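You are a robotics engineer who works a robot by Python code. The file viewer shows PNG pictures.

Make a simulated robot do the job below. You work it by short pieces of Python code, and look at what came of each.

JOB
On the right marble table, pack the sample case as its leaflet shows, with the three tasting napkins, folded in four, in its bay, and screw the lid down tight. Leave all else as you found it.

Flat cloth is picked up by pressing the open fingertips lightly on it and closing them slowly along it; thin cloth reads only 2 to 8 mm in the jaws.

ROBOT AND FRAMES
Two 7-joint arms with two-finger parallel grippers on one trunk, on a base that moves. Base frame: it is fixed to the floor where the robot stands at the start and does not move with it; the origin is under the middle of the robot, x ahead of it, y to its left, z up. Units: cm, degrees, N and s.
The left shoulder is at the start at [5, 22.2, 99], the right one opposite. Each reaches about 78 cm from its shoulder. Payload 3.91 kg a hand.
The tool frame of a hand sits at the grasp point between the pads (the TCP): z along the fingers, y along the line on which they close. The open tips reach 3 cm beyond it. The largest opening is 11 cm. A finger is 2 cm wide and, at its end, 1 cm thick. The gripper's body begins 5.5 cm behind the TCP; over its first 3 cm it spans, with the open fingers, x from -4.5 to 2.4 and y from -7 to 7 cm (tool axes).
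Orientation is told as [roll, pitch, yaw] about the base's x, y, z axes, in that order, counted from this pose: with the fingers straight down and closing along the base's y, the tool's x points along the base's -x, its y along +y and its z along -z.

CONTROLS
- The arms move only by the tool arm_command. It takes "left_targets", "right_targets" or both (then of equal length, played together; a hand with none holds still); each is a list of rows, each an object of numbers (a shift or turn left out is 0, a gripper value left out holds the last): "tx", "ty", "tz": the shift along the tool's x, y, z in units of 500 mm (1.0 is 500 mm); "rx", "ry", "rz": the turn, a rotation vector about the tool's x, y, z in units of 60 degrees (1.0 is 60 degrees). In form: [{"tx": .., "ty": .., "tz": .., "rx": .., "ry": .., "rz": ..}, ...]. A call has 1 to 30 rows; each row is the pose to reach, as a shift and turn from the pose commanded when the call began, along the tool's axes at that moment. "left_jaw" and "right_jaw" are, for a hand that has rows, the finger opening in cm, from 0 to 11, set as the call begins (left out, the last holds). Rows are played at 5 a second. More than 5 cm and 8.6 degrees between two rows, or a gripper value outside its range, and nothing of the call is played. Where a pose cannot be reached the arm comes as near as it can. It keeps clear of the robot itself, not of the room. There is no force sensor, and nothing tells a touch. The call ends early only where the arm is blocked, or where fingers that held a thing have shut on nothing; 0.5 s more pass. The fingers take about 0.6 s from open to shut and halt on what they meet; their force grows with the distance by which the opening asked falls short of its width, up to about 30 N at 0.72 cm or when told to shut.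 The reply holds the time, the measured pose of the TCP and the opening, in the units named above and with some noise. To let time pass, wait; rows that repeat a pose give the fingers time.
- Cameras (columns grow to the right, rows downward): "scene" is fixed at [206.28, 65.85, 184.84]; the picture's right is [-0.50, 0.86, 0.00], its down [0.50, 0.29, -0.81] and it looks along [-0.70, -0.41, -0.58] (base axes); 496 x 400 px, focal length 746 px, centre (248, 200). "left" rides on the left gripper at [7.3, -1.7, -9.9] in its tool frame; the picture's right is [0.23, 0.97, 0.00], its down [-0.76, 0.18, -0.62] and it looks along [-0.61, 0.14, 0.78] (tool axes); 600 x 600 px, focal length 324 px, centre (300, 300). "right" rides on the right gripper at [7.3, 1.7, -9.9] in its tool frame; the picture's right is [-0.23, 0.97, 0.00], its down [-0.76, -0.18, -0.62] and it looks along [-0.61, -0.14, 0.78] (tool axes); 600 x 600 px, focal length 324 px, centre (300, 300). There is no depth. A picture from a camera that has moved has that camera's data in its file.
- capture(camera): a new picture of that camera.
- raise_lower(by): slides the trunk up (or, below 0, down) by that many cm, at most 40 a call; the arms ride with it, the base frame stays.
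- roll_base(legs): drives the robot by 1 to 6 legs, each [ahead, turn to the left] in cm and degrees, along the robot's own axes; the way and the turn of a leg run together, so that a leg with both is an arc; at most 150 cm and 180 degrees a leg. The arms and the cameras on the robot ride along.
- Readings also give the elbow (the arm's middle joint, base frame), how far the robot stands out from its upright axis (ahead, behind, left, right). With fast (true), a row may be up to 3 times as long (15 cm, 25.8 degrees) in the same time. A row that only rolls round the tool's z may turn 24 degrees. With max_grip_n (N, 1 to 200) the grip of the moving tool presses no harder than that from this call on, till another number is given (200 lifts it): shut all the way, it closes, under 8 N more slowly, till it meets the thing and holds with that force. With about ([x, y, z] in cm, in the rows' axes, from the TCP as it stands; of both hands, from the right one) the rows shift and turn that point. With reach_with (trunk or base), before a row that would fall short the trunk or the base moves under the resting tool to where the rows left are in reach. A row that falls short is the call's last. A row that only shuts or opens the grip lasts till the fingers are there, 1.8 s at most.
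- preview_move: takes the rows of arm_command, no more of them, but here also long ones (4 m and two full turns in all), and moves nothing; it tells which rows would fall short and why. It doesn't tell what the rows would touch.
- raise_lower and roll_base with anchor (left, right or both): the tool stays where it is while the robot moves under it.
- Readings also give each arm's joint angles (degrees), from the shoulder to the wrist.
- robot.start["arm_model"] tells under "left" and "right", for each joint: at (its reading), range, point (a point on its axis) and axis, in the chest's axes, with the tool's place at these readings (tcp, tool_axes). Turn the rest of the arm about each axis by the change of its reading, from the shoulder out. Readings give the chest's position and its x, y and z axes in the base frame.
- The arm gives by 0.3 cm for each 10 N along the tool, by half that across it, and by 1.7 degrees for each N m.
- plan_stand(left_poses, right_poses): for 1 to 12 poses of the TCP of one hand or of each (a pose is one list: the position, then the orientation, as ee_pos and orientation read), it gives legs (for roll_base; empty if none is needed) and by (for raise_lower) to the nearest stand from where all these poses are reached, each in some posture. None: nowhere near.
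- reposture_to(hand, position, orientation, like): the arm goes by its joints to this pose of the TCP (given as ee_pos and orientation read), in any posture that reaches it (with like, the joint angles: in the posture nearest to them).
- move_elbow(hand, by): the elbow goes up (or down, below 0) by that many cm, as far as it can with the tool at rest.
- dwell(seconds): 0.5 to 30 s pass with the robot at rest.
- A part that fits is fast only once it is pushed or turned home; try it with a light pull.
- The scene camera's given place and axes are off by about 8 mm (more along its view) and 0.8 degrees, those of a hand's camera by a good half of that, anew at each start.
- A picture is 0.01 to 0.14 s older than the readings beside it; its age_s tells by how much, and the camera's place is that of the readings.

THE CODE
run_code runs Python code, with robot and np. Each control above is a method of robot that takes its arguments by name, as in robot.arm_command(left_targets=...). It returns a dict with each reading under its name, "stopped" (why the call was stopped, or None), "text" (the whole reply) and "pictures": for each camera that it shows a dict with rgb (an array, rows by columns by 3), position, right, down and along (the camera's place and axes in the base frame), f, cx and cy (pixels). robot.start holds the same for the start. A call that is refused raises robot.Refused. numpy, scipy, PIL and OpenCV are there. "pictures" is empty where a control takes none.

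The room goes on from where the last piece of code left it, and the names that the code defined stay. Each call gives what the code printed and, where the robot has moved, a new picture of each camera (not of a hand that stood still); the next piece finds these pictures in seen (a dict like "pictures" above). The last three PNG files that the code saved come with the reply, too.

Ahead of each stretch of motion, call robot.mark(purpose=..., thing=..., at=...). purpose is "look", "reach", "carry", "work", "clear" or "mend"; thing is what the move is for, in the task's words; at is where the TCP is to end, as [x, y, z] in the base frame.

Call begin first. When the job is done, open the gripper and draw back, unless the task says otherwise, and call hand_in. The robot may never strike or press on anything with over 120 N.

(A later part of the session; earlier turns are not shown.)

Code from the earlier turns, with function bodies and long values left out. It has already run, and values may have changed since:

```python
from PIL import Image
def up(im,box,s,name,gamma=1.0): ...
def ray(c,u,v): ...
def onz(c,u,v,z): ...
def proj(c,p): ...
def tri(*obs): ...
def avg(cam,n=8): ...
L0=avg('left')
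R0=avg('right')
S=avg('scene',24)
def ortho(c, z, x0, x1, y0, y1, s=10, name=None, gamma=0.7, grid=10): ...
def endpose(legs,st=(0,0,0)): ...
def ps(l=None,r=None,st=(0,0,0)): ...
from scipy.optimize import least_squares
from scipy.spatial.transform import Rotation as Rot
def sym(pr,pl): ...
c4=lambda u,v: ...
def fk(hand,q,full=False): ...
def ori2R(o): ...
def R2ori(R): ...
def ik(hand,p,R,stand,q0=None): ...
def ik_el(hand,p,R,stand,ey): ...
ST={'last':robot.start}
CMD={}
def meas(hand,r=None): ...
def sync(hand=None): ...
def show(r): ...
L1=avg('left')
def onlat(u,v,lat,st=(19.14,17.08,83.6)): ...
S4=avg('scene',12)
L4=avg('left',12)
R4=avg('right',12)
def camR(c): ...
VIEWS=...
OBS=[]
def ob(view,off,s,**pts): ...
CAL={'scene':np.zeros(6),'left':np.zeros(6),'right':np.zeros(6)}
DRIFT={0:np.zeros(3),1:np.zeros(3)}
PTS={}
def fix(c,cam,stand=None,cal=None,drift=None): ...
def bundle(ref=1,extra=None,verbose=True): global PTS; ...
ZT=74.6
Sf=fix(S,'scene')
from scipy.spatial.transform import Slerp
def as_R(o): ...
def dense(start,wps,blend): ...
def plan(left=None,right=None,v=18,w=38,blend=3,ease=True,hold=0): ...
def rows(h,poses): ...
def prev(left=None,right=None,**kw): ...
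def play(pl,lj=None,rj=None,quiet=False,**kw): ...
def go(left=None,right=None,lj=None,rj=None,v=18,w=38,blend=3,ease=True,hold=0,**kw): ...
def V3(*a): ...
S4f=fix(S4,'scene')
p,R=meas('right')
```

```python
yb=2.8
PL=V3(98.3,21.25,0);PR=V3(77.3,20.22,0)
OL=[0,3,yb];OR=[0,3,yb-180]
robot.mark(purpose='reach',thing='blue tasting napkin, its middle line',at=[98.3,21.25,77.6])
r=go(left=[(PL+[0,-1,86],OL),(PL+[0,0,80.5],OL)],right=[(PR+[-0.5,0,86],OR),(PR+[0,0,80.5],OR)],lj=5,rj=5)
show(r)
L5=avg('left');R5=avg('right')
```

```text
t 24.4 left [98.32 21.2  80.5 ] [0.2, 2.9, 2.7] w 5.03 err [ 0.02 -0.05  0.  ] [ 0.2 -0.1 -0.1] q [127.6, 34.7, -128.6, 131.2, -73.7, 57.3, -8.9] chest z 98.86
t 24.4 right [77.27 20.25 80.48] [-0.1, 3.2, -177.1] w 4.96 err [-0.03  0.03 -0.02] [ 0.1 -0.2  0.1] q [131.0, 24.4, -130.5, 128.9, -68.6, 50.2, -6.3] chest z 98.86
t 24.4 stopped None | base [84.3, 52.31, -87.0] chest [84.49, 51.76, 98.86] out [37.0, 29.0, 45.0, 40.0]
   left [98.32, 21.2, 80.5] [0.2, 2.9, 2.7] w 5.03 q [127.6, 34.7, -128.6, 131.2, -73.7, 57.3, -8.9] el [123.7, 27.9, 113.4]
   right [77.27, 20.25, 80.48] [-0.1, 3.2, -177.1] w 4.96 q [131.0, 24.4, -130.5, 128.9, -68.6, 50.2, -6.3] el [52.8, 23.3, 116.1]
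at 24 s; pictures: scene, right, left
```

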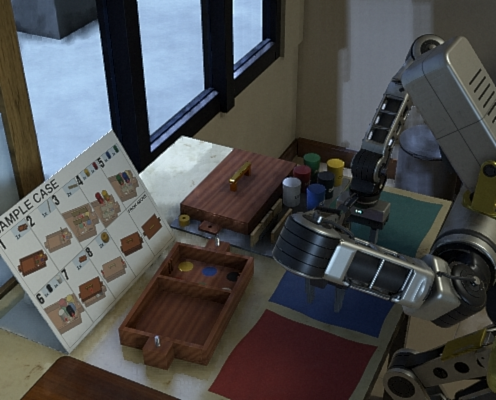

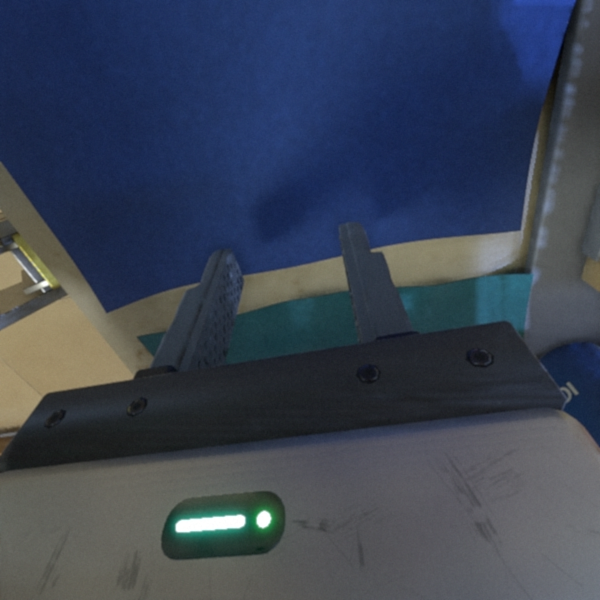

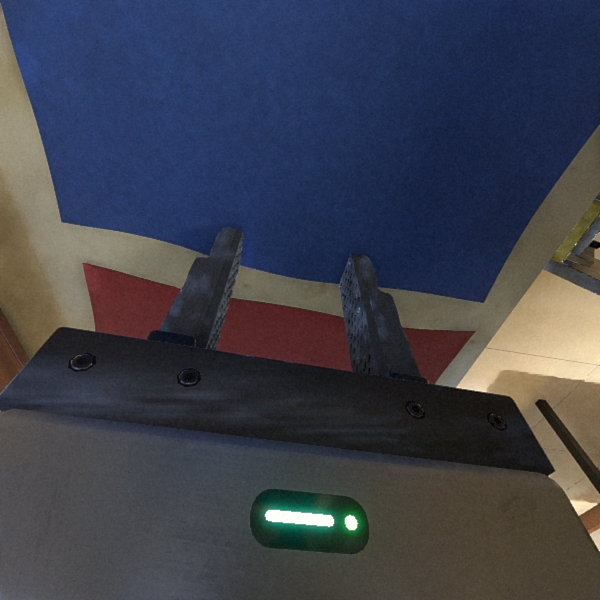

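```python
VIEWS['L5']=(L5,'left',1);VIEWS['R5']=(R5,'right',1)
ob('L5',(0,0),1,bfl=(60.5,222),bnl=(484,302.5),rfr=(82.5,263),rnr=(476,331.5))
ob('R5',(0,0),1,bnr=(106.5,313),bfr=(521,230.5),gnl=(137,336),gfl=(532,274))
ob('S',(0,0),1,bnl=(378.3,337.3),rnr=(377.3,346.7),bnr=(413.5,267),gnl=(415,259.5))
bundle()
```

```text
rms 0.45268481809807987 bad [('L0', 'tg', [1.6, -0.1]), ('R0', 'ty', [-0.6, 1.3]), ('R4', 'gfr', [1.5, -0.2])]
scene [-0.64  0.14  0.85  0.68  0.31  0.54]
left [ 0.56 -0.11 -0.36  1.21 -0.61 -0.25]
right [ 0.3  -0.44 -0.37 -0.2   0.02  0.05]
{0: array([ 0.16, -0.19, -0.3 ]), 1: array([0., 0., 0.])}
A [93.8   2.   79.14]
A0 [93.82  1.97 74.74]
B [122.7    7.71  78.85]
B0 [122.39   7.78  74.78]
C [ 97.44 -16.06  78.91]
D [126.2  -10.36  78.83]
bfl [100.45   9.36  74.84]
bfr [75.48  8.17 74.38]
bnl [99.14 33.79 74.63]
bnr [74.49 32.84 75.08]
d1b [72.34  4.07 78.58]
d1d [83.28  4.75 78.58]
d2b [7.264e+01 2.000e-02 7.862e+01]
d3b [69.91 -4.25 78.53]
d3n1 [75.1  -3.84 78.72]
d3n2 [75.72 -3.79 78.48]
d3n3 [80.92 -3.39 78.7 ]
db [99.04 -6.35 75.4 ]
dk [97.85 -0.72 75.35]
dy [100.15 -11.98  75.32]
gfl [72.99  7.43 75.04]
gfr [48.2   6.28 74.64]
gnl [72.07 32.14 74.75]
gnr [46.94 31.   74.4 ]
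hole1 [ 85.65 -14.62  76.11]
hole2 [ 52.47 -16.93  76.02]
matL [87.08  8.18 75.08]
nut1 [ 86.71 -21.22  77.01]
rfr [102.84  10.12  74.64]
rnr [101.39  34.7   74.55]
s1b [93.86 -7.39 78.97]
s1t [93.91 -7.51 80.99]
s2b [126.11  -1.04  79.12]
s2t [126.02  -0.98  81.05]
tb [65.19  3.77 81.23]
tcorner [44.44 32.27 74.28]
tg [52.5  -3.59 81.3 ]
tk [58.72  3.4  81.34]
tr [59.14 -3.12 81.13]
tw [65.67 -2.93 81.27]
ty [52.06  3.01 81.39]
at 24 s; pictures: none, as the robot has not moved
```

```python
PL=V3(98.4,21.47,0);PR=V3(77.3,20.55,0)
r=go(left=[(PL+[0,0,77.75],OL)],right=[(PR+[0,0,77.75],OR)],v=5)
def mread(n=6):
    rs=[robot.capture(camera='scene') for i in range(n)]
    if 'left_ee_pos' not in rs[0]: print(rs[0].keys()); return
    for h in ('left','right'): print(h,(np.mean([x[h+'_ee_pos'] for x in rs],0)-CMD[h][0]).round(2),np.round(np.mean([x[h+'_grip_width'] for x in rs]),2))
mread()
```

```text
t 25.8 left [98.35 21.41 78.17] [-0.2, 2.8, 2.6] w 5.03 err [-0.05 -0.06  0.42] [-0.2 -0.2 -0.2] q [121.7, 35.2, -128.0, 131.7, -81.2, 57.3, -4.9] chest z 98.98
t 25.8 right [77.24 20.48 78.13] [-0.1, 3.1, -177.1] w 4.96 err [-0.06 -0.07  0.38] [ 0.1 -0.1  0.1] q [125.6, 24.3, -130.6, 129.1, -75.7, 49.8, -1.8] chest z 98.98
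dict_keys(['stopped', 'text', 'taken', 'pictures'])
at 26 s; pictures: scene, right, left
```

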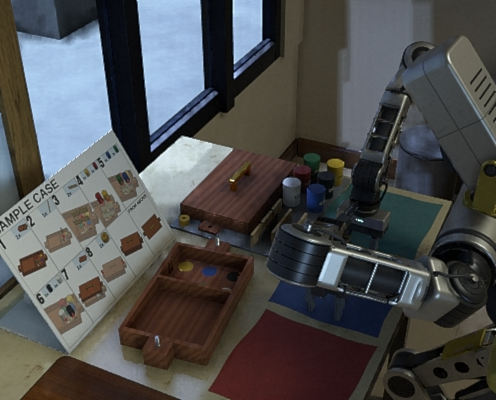

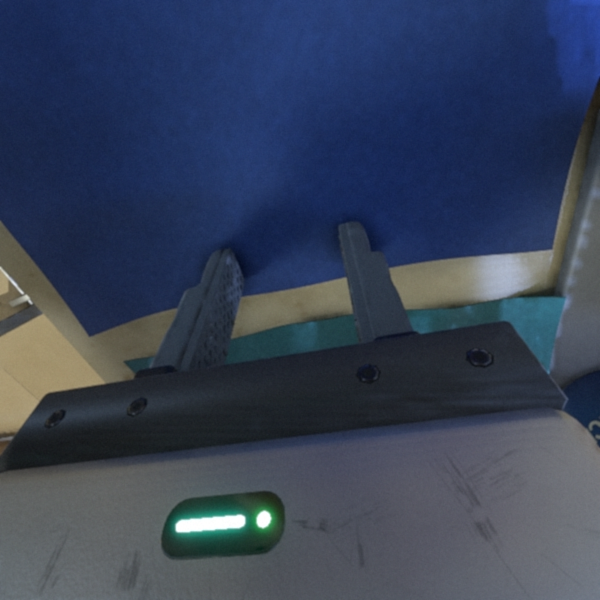

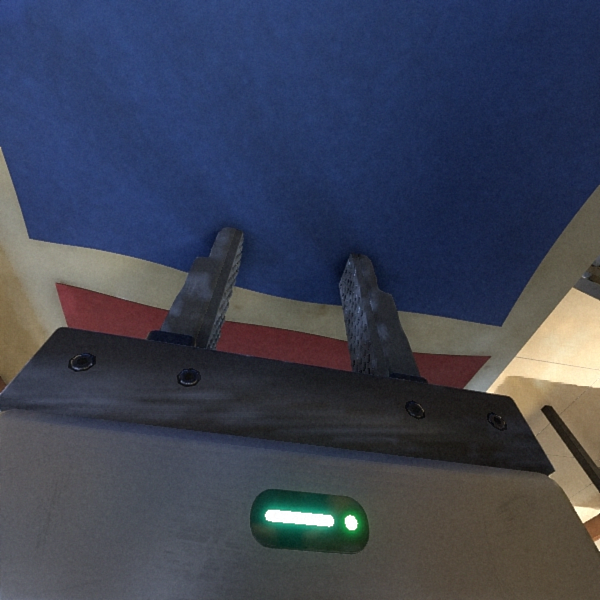

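```python
ZT=75.0
robot.mark(purpose='work',thing='blue tasting napkin: pinch and fold in half',at=[98.4,21.5,78.05])
r=go(left=[(PL+[0,0,78.06],OL)],right=[(PR+[0,0,78.03],OR)],hold=7,lj=0,rj=0,max_grip_n=7.5)
```

```text
t 27.8 left [98.35 21.42 78.18] [-0.2, 2.9, 2.7] w 2.14 err [-0.05 -0.05  0.12] [-0.2 -0.1 -0.1] q [121.8, 35.3, -127.8, 131.8, -81.1, 57.4, -4.8] chest z 98.93
t 27.8 right [77.31 20.52 78.14] [0.0, 3.0, -177.1] w 2.11 err [ 0.01 -0.03  0.11] [ 0.  -0.   0.1] q [125.7, 24.1, -130.4, 129.2, -75.7, 49.9, -1.4] chest z 98.93
at 28 s; pictures: scene, right, left
```

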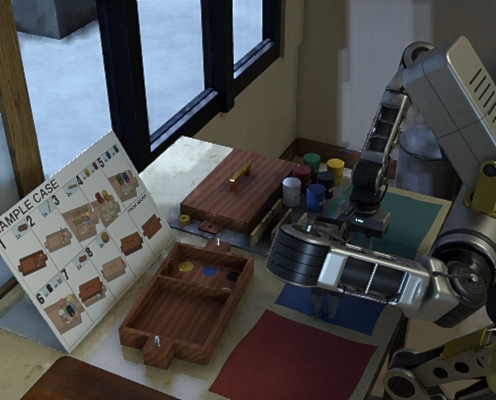

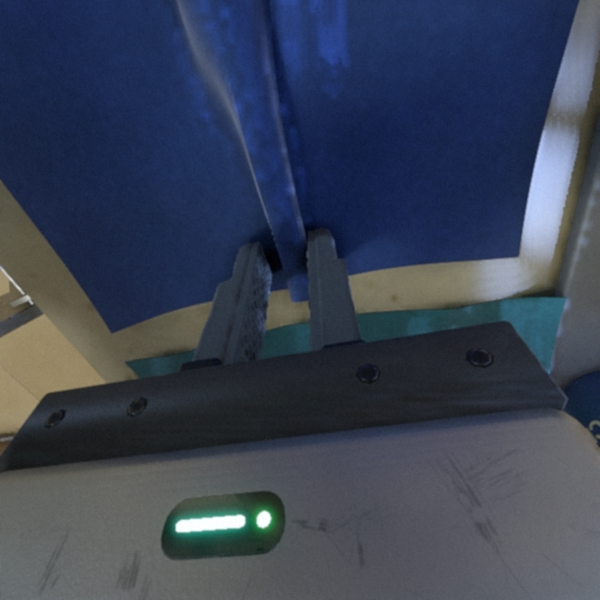

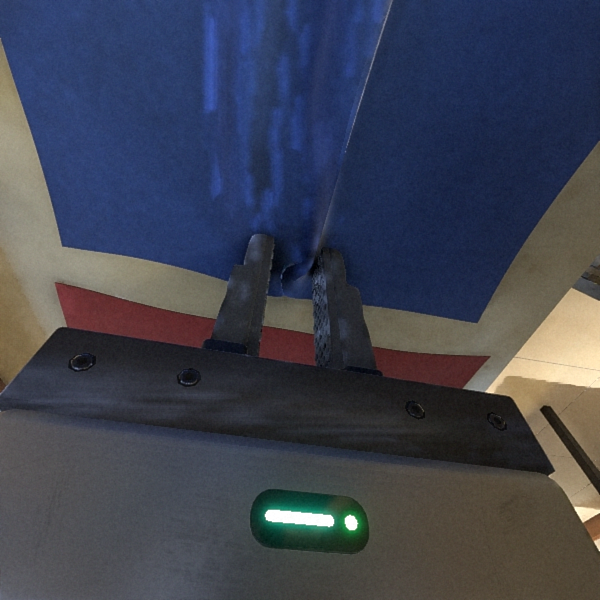

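```python
r=go(left=[(PL+[0,0,78.08],OL)],right=[(PR+[0,0,78.05],OR)],hold=3,lj=0,rj=0,max_grip_n=20)
def crop2(box=(200,170,400,370),s=3.5,g=0.6,name='a.png',n=6):
    x0,y0,x1,y1=box
    a=np.hstack([avg(c,n)['rgb'][y0:y1,x0:x1] for c in ('right','left')])
    up(a,(0,0,a.shape[1],a.shape[0]),s,name,g)
crop2()
```

```text
t 28.7 left [98.31 21.47 78.2 ] [-0.4, 3.1, 2.7] w 0.24 err [-0.09  0.    0.12] [-0.4  0.1 -0.1] q [121.8, 35.4, -127.8, 132.1, -81.4, 57.2, -4.5] chest z 98.93
t 28.7 right [77.29 20.53 78.14] [0.1, 3.3, -177.1] w 0.88 err [-0.01 -0.02  0.09] [-0.1 -0.3  0.1] q [125.8, 24.4, -130.5, 129.5, -76.1, 49.6, -1.2] chest z 98.93
at 29 s; pictures: scene, right, left, a.png
```

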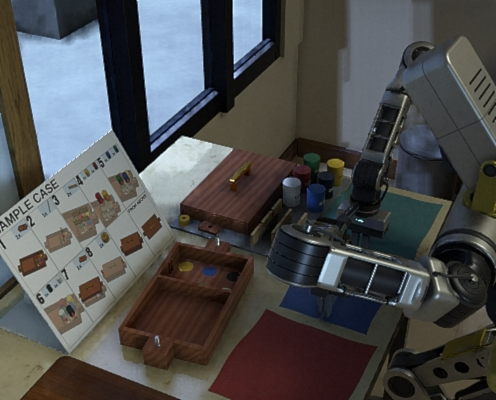

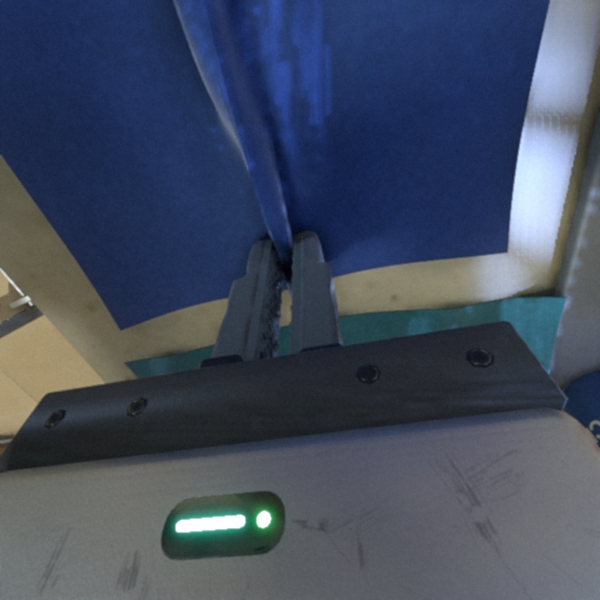

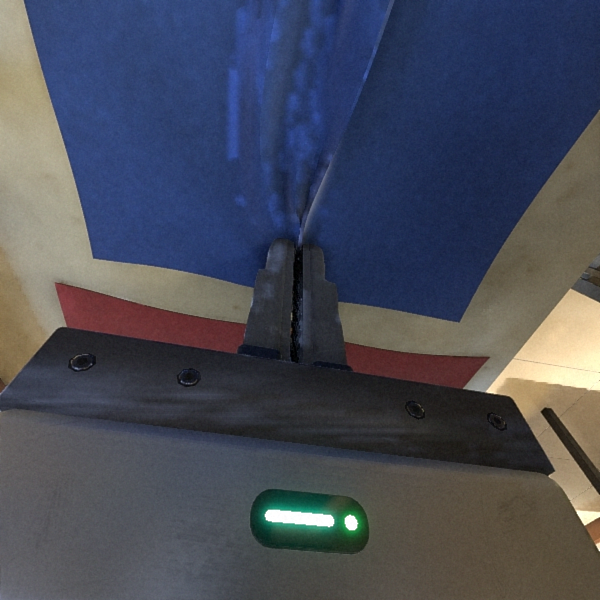

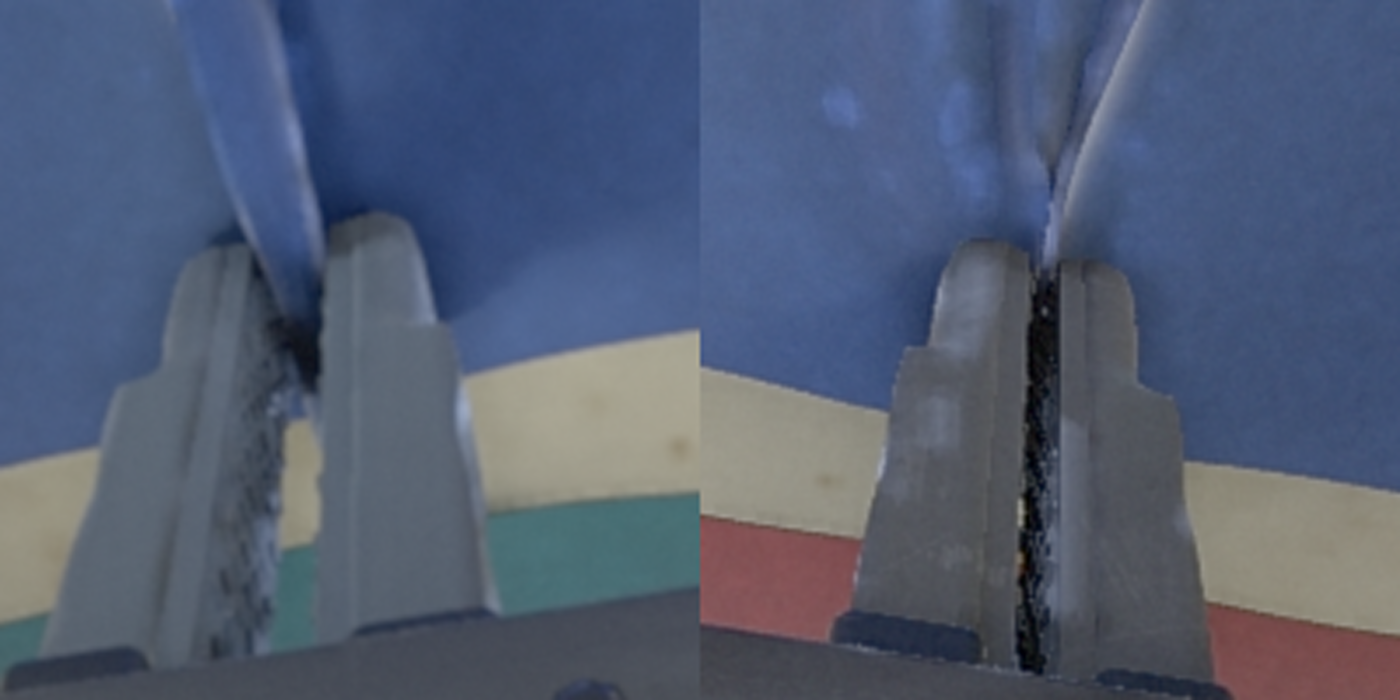

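```python
NV=V3(np.sin(np.radians(yb)),-np.cos(np.radians(yb)),0)  # into the table
r=go(left=[(PL+[0,0,84],OL),(PL-NV*2.5+[0,0,89.8],OL)],right=[(PR+[0,0,84],OR),(PR-NV*2.5+[0,0,89.8],OR)],v=9,hold=2)
def scn(box=(200,170,460,400),s=4,g=0.6,name='b.png',n=6): up(avg('scene',n)['rgb'],box,s,name,g)
scn()
```

```text
t 31.2 left [98.26 23.93 89.79] [-0.2, 3.0, 2.8] w 0.24 err [-0.02 -0.04 -0.01] [-0.2 -0.   0. ] q [136.4, 41.5, -114.8, 133.2, -58.7, 71.7, -10.5] chest z 98.97
t 31.2 right [77.09 23.04 89.78] [0.1, 3.2, -177.1] w 0.85 err [-0.09 -0.01 -0.02] [-0.1 -0.2  0.1] q [139.6, 32.3, -116.9, 130.7, -54.6, 65.3, -8.5] chest z 98.97
at 32 s; pictures: scene, right, left, b.png
```

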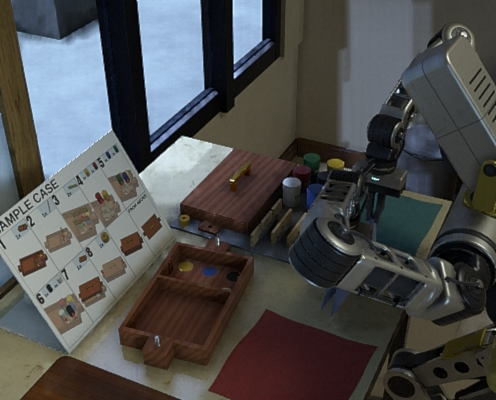

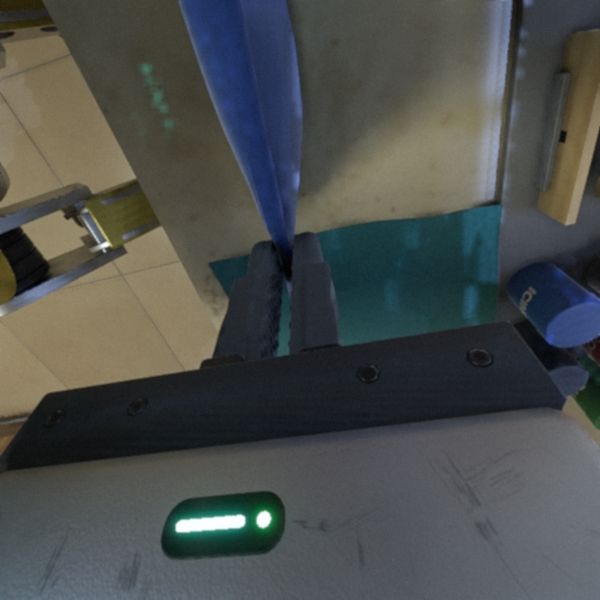

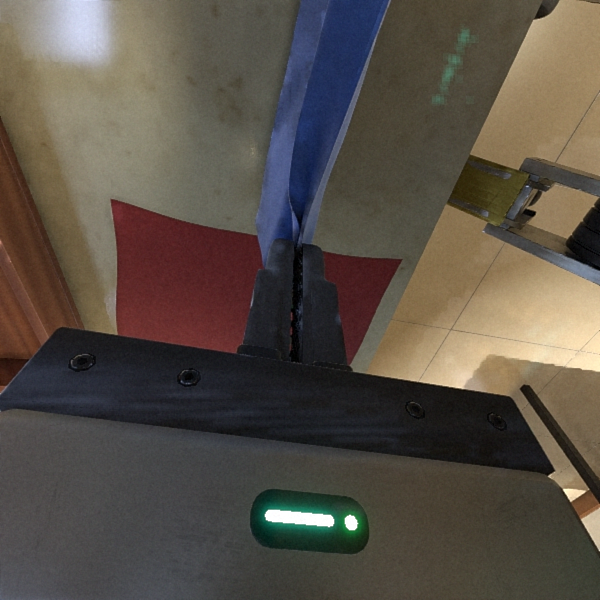

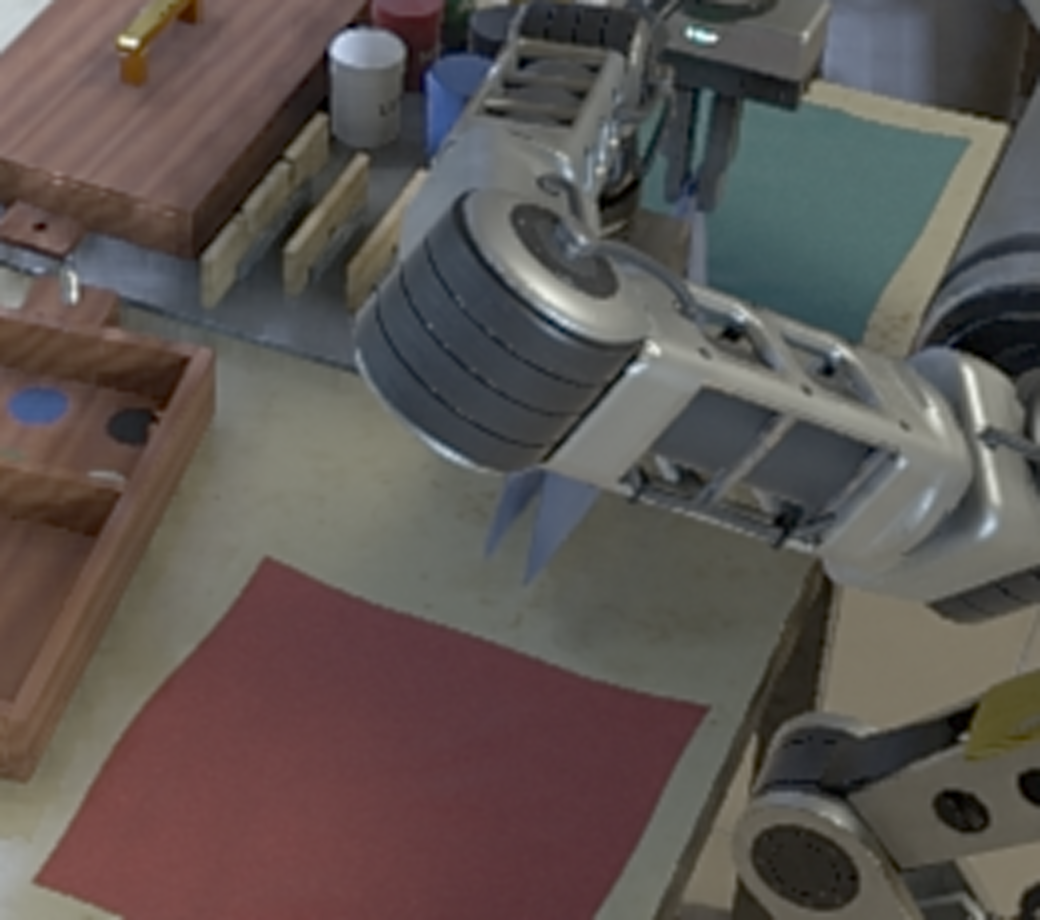

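```python
UV=V3(np.cos(np.radians(yb)),np.sin(np.radians(yb)),0)
def tilted(o,ax,deg): return Rot.from_rotvec(np.array(ax)*np.radians(deg)).as_matrix()@as_R(o)
def tip(p,R): R=as_R(R); return (np.array(p,float)-3*R[:,2],R)
def drape_wps(h,O,prof):
    p0=CMD[h][0]+3*CMD[h][1][:,2]; p0=V3(p0[0],p0[1],ZT)
    return [tip(p0+NV*s+[0,0,hh],tilted(O,UV,a)) for s,hh,a in prof]
prof=[(2.2,9.8,3),(7,5,12),(11.3,1.2,22)]
wl,wr=drape_wps('left',OL,prof),drape_wps('right',OR,prof)
prev(left=wl,right=wr)
r=go(left=wl,right=wr,v=8,hold=1)
scn()
```

```text
7 rows: every row is in reach
t 35.6 left [98.86 11.57 78.99] [22.1, 2.7, 3.9] w 0.24 err [-0.02  0.01  0.01] [ 0.1 -0.1 -0. ] q [108.2, 27.5, -120.5, 90.6, -52.8, 80.0, -39.6] chest z 98.84
t 35.6 right [77.75 10.62 78.94] [-22.0, 2.8, -178.2] w 0.88 err [-0.03 -0.02 -0.04] [-0.  -0.   0.1] q [109.9, 21.3, -123.0, 88.9, -48.5, 76.6, -38.2] chest z 98.84
at 36 s; pictures: scene, right, left, b.png
```

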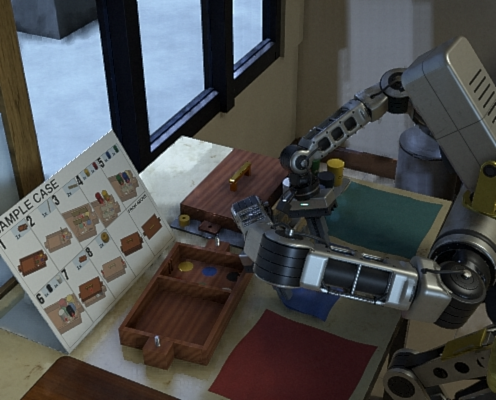

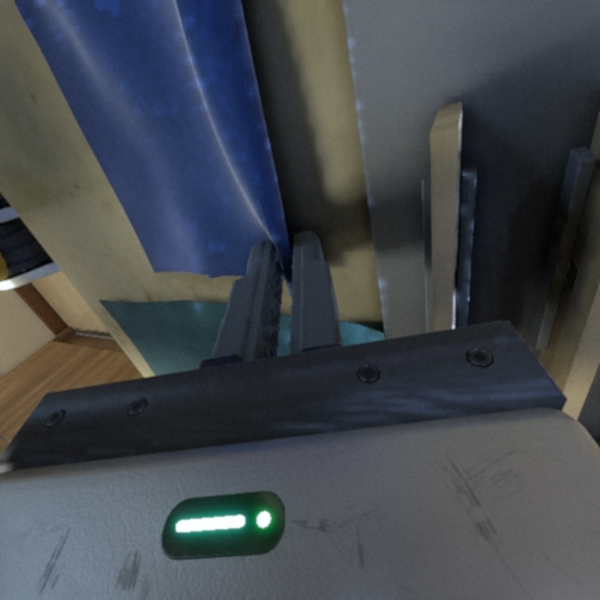

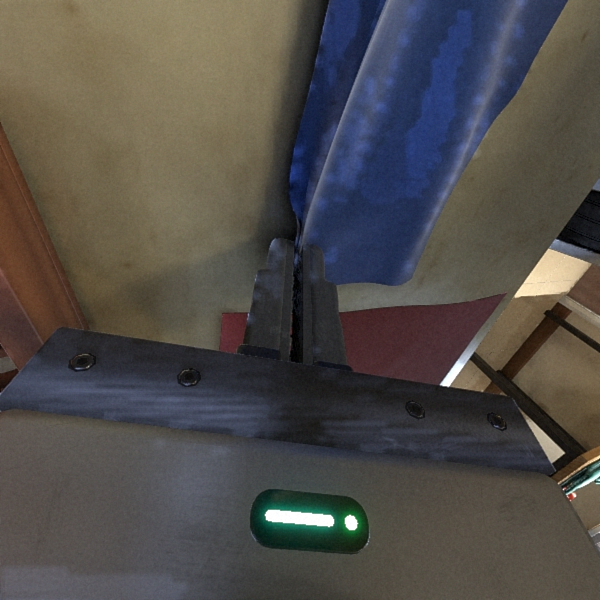

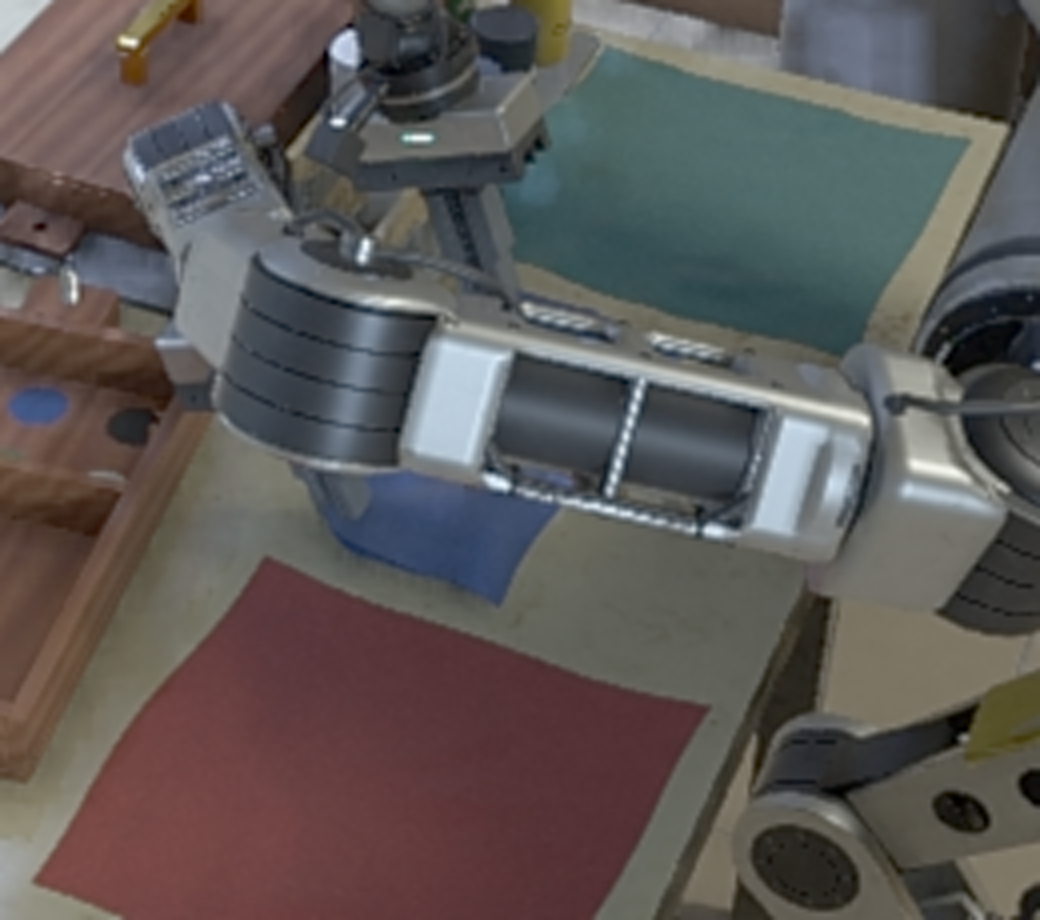

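```python
robot.mark(purpose='clear',thing='blue tasting napkin, folded once',at=[88,17,90])
prof=[(0.8,1.4,22),(2.2,2.2,22),(2.8,6,16)]
wl,wr=drape_wps('left',OL,prof),drape_wps('right',OR,prof)
pl=plan(left=wl,right=wr,v=6)
for h in pl: pl[h]=[CMD[h]]*2+pl[h]
r=play(pl,lj=2.4,rj=2.8,max_grip_n=200)
robot.mark(purpose='reach',thing='blue tasting napkin, middle of the strip',at=[88,17,78.2])
wl=[([94,13,89],[8,0,-35]),([88,18,89],[0,0,yb-90])]
wr=[([70,14,90],[-8,3,yb-180]),([54,19,90],[0,3,yb-180])]
prev(left=wl,right=wr)
r=go(left=wl,right=wr,lj=6,rj=5)
L6=avg('left'); up(L6['rgb'],(0,0,600,400),2,'a.png',0.6); scn()
```

```text
t 38.5 left [99.    9.05 83.89] [16.0, 2.8, 3.6] w 2.45 err [-0.01 -0.01  0.01] [-0.  -0.1 -0. ] q [114.2, 27.2, -119.1, 88.6, -52.7, 82.1, -40.1] chest z 98.89
t 38.5 right [77.85  8.18 83.87] [-15.9, 2.8, -178.0] w 2.79 err [-0.06  0.04 -0.01] [-0.1  0.1  0. ] q [115.1, 21.7, -120.4, 87.1, -49.5, 79.5, -38.0] chest z 98.89
15 rows: every row is in reach
t 41.9 left [87.98 18.05 89.01] [-0.1, -0.2, -87.3] w 6.05 err [-0.02  0.05  0.01] [-0.2  0.1 -0.1] q [117.8, 19.2, -100.5, 111.0, -65.7, 80.3, -93.1] chest z 98.9
t 41.9 right [53.96 19.01 89.95] [0.1, 2.9, -177.0] w 4.96 err [-0.04  0.01 -0.05] [-0.1  0.1  0.2] q [143.1, 81.6, -124.2, 126.4, -71.3, 98.6, -45.5] chest z 98.9
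at 42 s; pictures: scene, right, left, a.png, b.png
```

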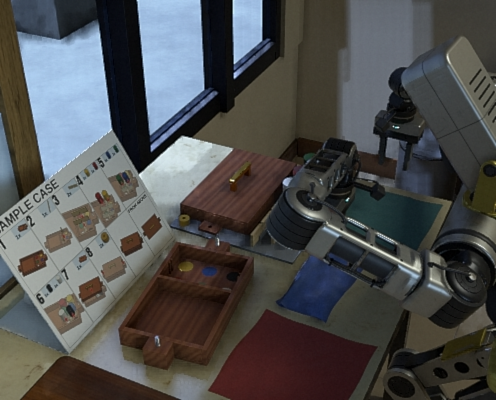

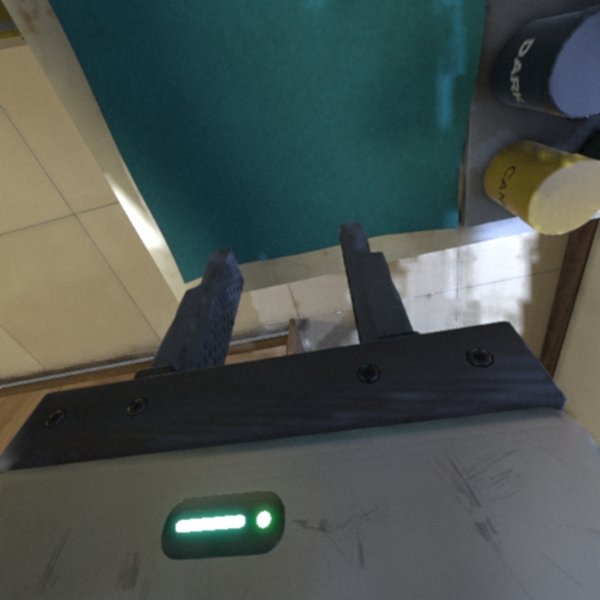

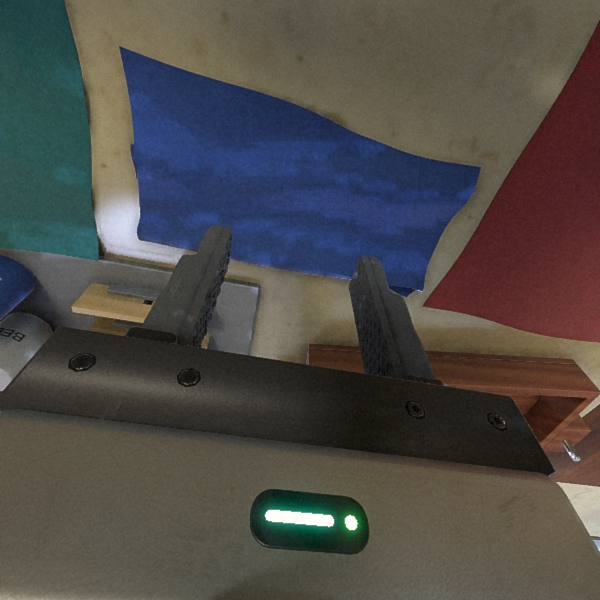

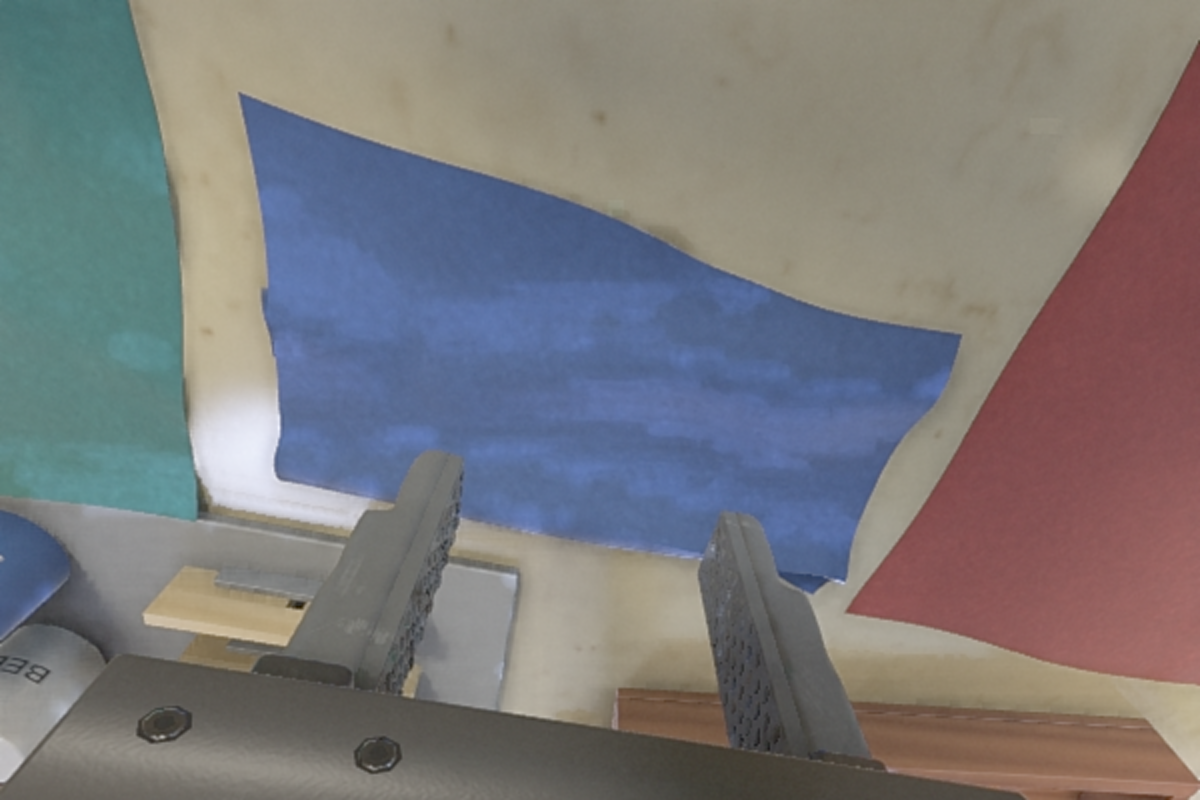

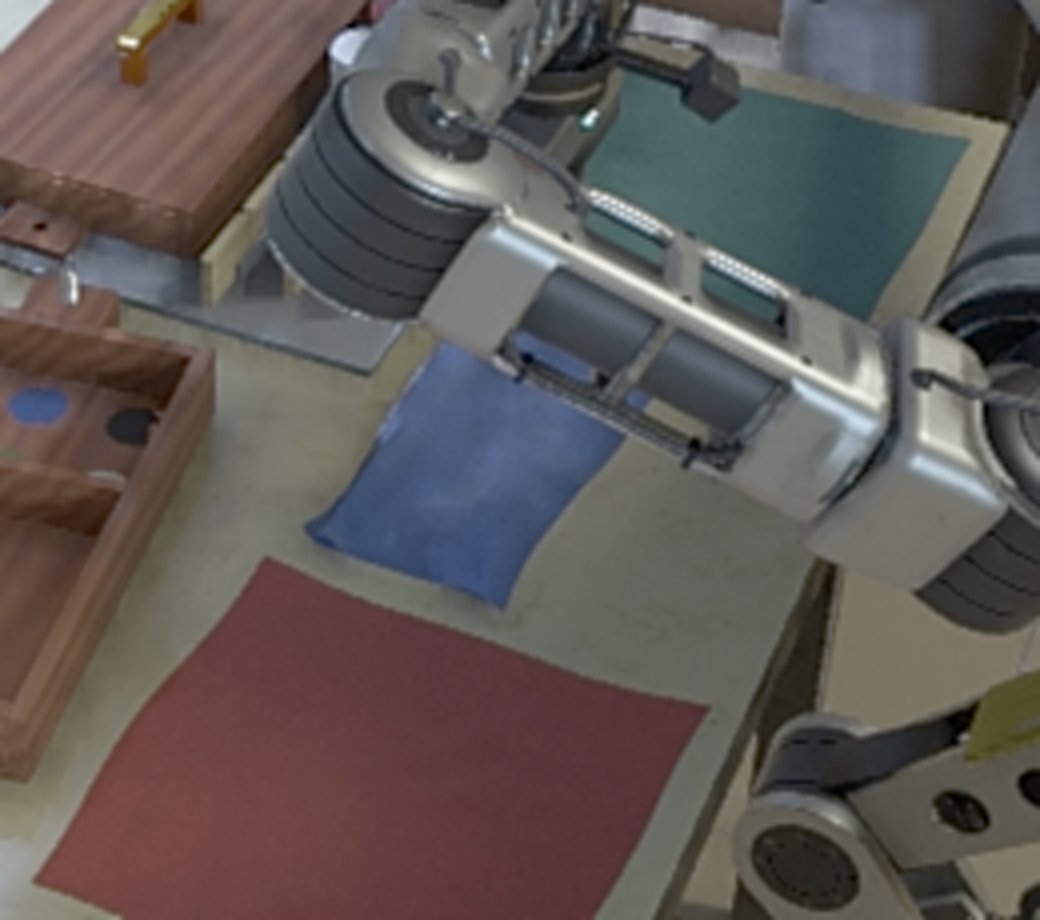

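```python
R6=avg('right')
VIEWS['L6']=(L6,'left',1);VIEWS['R6']=(R6,'right',1)
ob('L6',(0,0),2,gfl=(197,520),matL=(520,570),rfr=(846,611),A0=(619,688),d1b=(145,624),d1a=(142,616))
ob('R6',(0,0),1,gnr=(185,284),gfr=(458,228),tcorner=(181,304))
def extra(Pd,cal):
    return np.array([(Pd[n][2]-75.1)/0.1 for n in ('bfl','bfr','bnl','bnr','gfr','gnl','gnr','rfr','rnr')]+[(Pd[n][2]-75.0)/0.1 for n in ('tcorner','A0','B0')])
bundle(extra=extra)
ortho(fix(L6,'left'),75.3,68,108,2,30,30,'a.png',0.6,2)
```

```text
rms 0.5217728014562958 bad [('S', 'gfl', [-1.3, -0.4]), ('S', 'matL', [1.3, 0.7]), ('S', 'gnr', [0.6, -1.3]), ('S', 'gnl', [-1.2, 1.0]), ('L0', 'gfr', [-1.3, -0.6]), ('L0', 'tg', [1.8, -0.1]), ('R0', 'ty', [-0.6, 1.7]), ('L1', 'tg', [-1.4, 0.2]), ('L4', 'rfr', [-1.4, -0.1]), ('R4', 'd1d', [-0.2, 1.3]), ('L6', 'gfl', [-0.4, -1.5]), ('L6', 'matL', [-0.2, 1.4])]
scene [-0.94 -0.29 -0.17  0.66  0.36  0.54]
left [ 0.52  0.1  -0.84  0.88 -0.51 -0.09]
right [ 0.56 -0.36 -0.68 -0.47 -0.23  0.1 ]
{0: array([ 0.1 , -0.21, -0.36]), 1: array([0., 0., 0.])}
A [93.85  1.91 79.51]
A0 [93.87  1.84 74.99]
B [122.96   7.62  79.3 ]
B0 [122.7    7.68  75.11]
C [ 97.5  -16.31  79.31]
D [126.49 -10.56  79.34]
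bfl [100.52   9.25  75.17]
bfr [75.61  8.16 74.96]
bnl [99.22 33.9  75.09]
bnr [74.34 32.91 75.17]
d1a [72.58  4.68 79.29]
d1b [72.46  4.09 79.13]
d1d [83.32  4.73 79.04]
d2b [7.271e+01 4.000e-02 7.912e+01]
d3b [69.98 -4.23 79.04]
d3n1 [75.15 -3.82 79.23]
d3n2 [75.77 -3.78 78.99]
d3n3 [80.95 -3.41 79.18]
db [99.13 -6.53 75.78]
dk [97.94 -0.85 75.72]
dy [100.25 -12.2   75.71]
gfl [73.14  7.41 75.59]
gfr [48.2  6.3 75.1]
gnl [72.04 32.04 75.06]
gnr [46.9  31.01 75.15]
hole1 [ 85.64 -14.84  76.46]
hole2 [ 52.39 -16.85  76.51]
matL [87.13  8.14 75.32]
nut1 [ 86.69 -21.5   77.39]
rfr [102.89  10.03  75.04]
rnr [101.49  34.8   75.05]
s1b [93.9  -7.56 79.33]
s1t [93.94 -7.69 81.36]
s2b [126.4   -1.19  79.6 ]
s2t [126.31  -1.13  81.54]
tb [65.3   3.77 81.67]
tcorner [44.49 32.41 74.92]
tg [52.51 -3.64 81.68]
tk [58.81  3.39 81.74]
tr [59.23 -3.11 81.59]
tw [65.75 -2.97 81.7 ]
ty [52.04  3.03 81.84]
at 42 s; pictures: a.png
```

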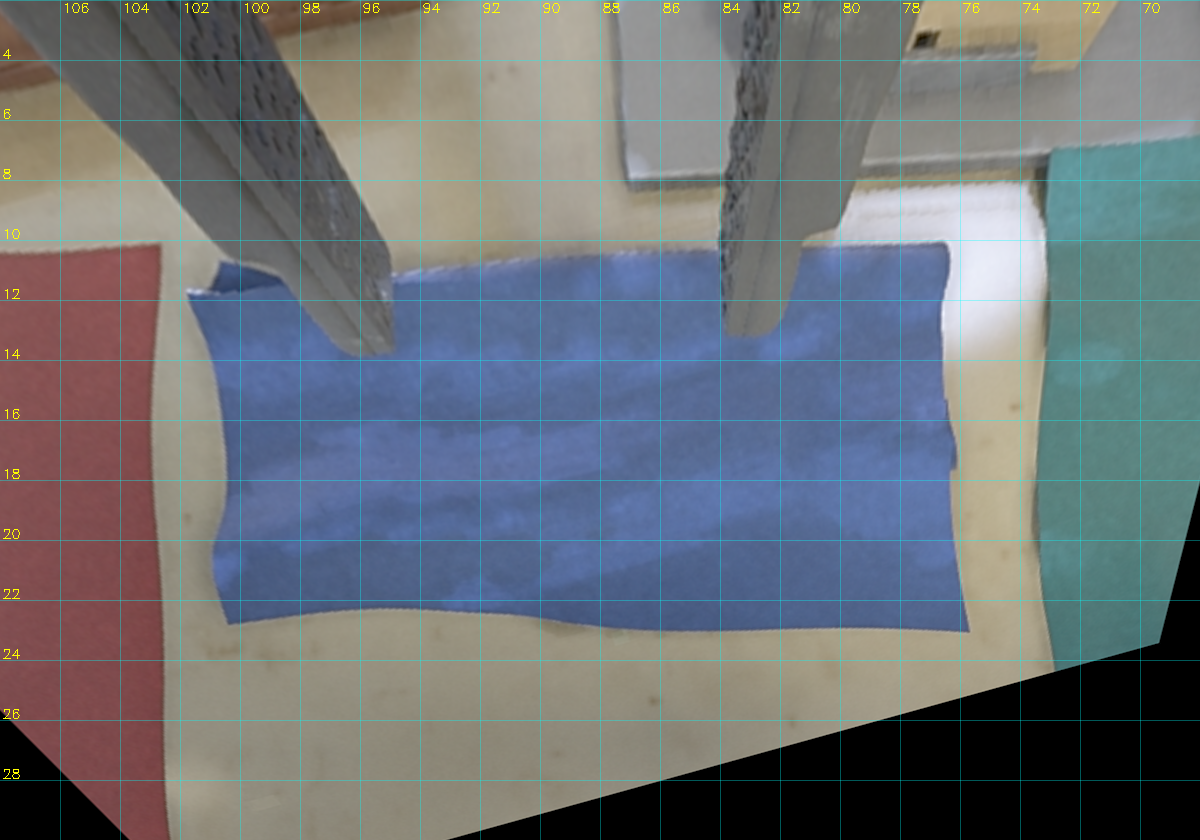

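```python
O2=[0,0,2-90]; P2=V3(88.5,16.5,0)
r=go(left=[(P2+[0,0,82],O2),(P2+[0,0,78.05],O2)],v=12)
robot.mark(purpose='work',thing='blue tasting napkin: pinch the second crease',at=[88.5,16.5,78.1])
r=go(left=[(P2+[0,0,78.05],O2)],hold=13,lj=0,max_grip_n=7.5)
L7=avg('left'); up(L7['rgb'],(0,0,600,400),2,'a.png',0.6); scn()
```

```text
t 43.6 left [88.5 16.5 78.2] [-0.2, -0.1, -88.2] w 6.05 err [0.   0.   0.15] [-0.1  0.2 -0.2] q [107.1, 17.4, -110.9, 111.0, -79.7, 69.8, -92.4] chest z 98.9
t 50.5 left [88.43 16.47 78.2 ] [-0.2, 0.1, -88.3] w 0.95 err [-0.07 -0.03  0.15] [ 0.1  0.2 -0.3] q [106.9, 17.4, -110.7, 110.8, -79.6, 69.9, -92.6] chest z 98.89
at 51 s; pictures: scene, left, a.png, b.png
```

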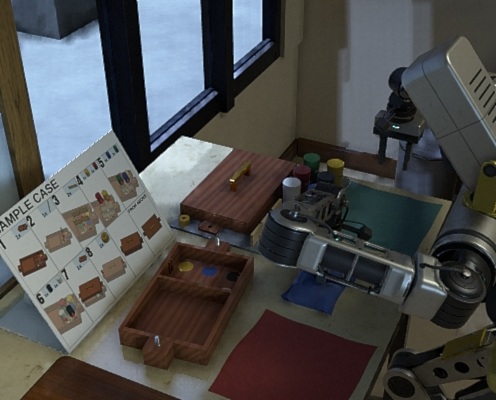

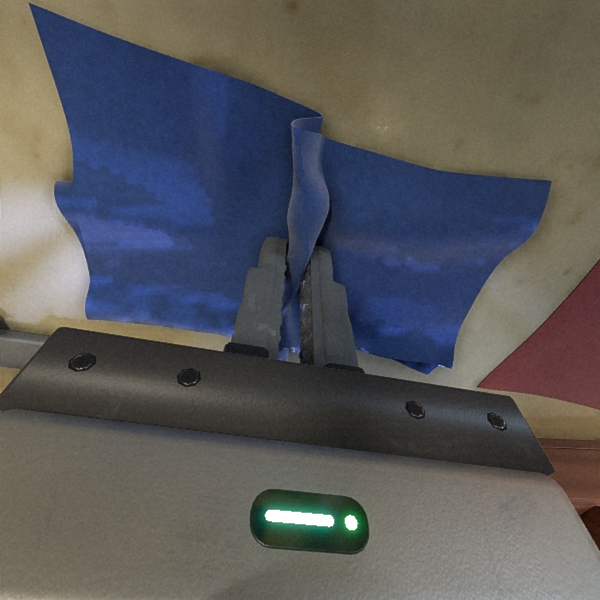

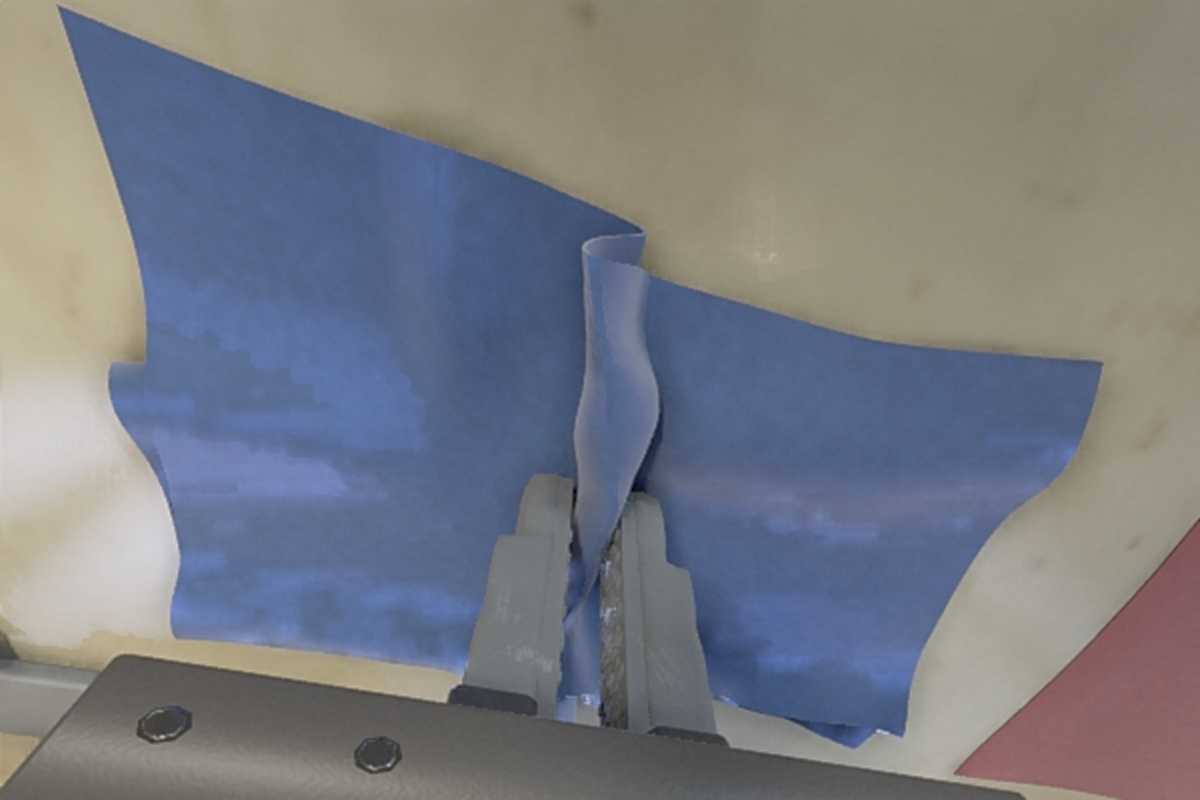

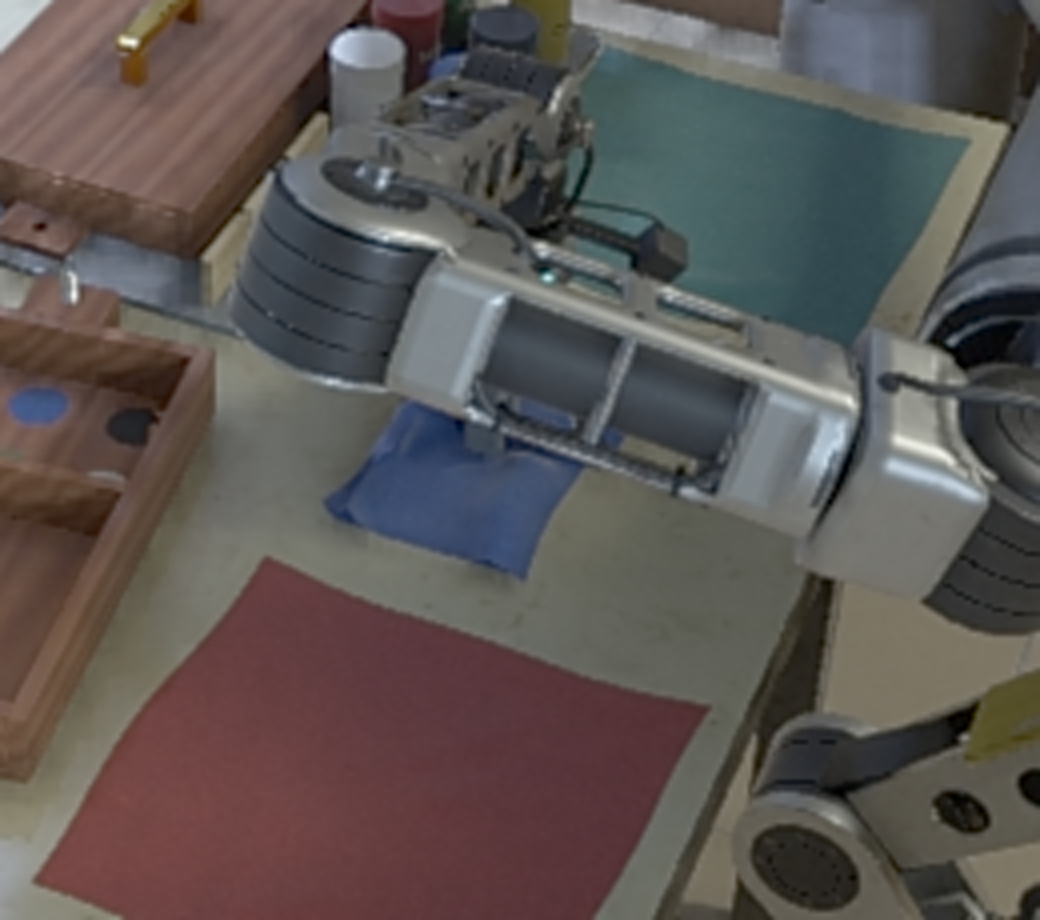

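```python
L7=avg('left',20)
def enh(a,lo=1,hi=99.5):
    a=a.astype(np.float32); m=a[...,2]; l,h=np.percentile(m,lo),np.percentile(m,hi)
    return np.clip((a-l*0.6)/(h-l*0.6),0,1)*255
up(np.hstack([enh(L7['rgb'][120:340,30:170]),enh(L7['rgb'][160:380,420:560])]),(0,0,280,220),5,'a.png',0.7)
S7=avg('scene',20); up(enh(S7['rgb'][265:325,270:360]),(0,0,90,60),14,'b.png',0.7)
o=ortho(fix(L6,'left'),75.3,72,104,8,26,40,None,1,0)[...,2].astype(float); l,h=np.percentile(o[150:550,200:1050],[1,99]); Image.fromarray((np.clip((o-l)/(h-l),0,1)*255).astype(np.uint8)).save('c.png')
```

```text
at 51 s; pictures: a.png, b.png, c.png
```

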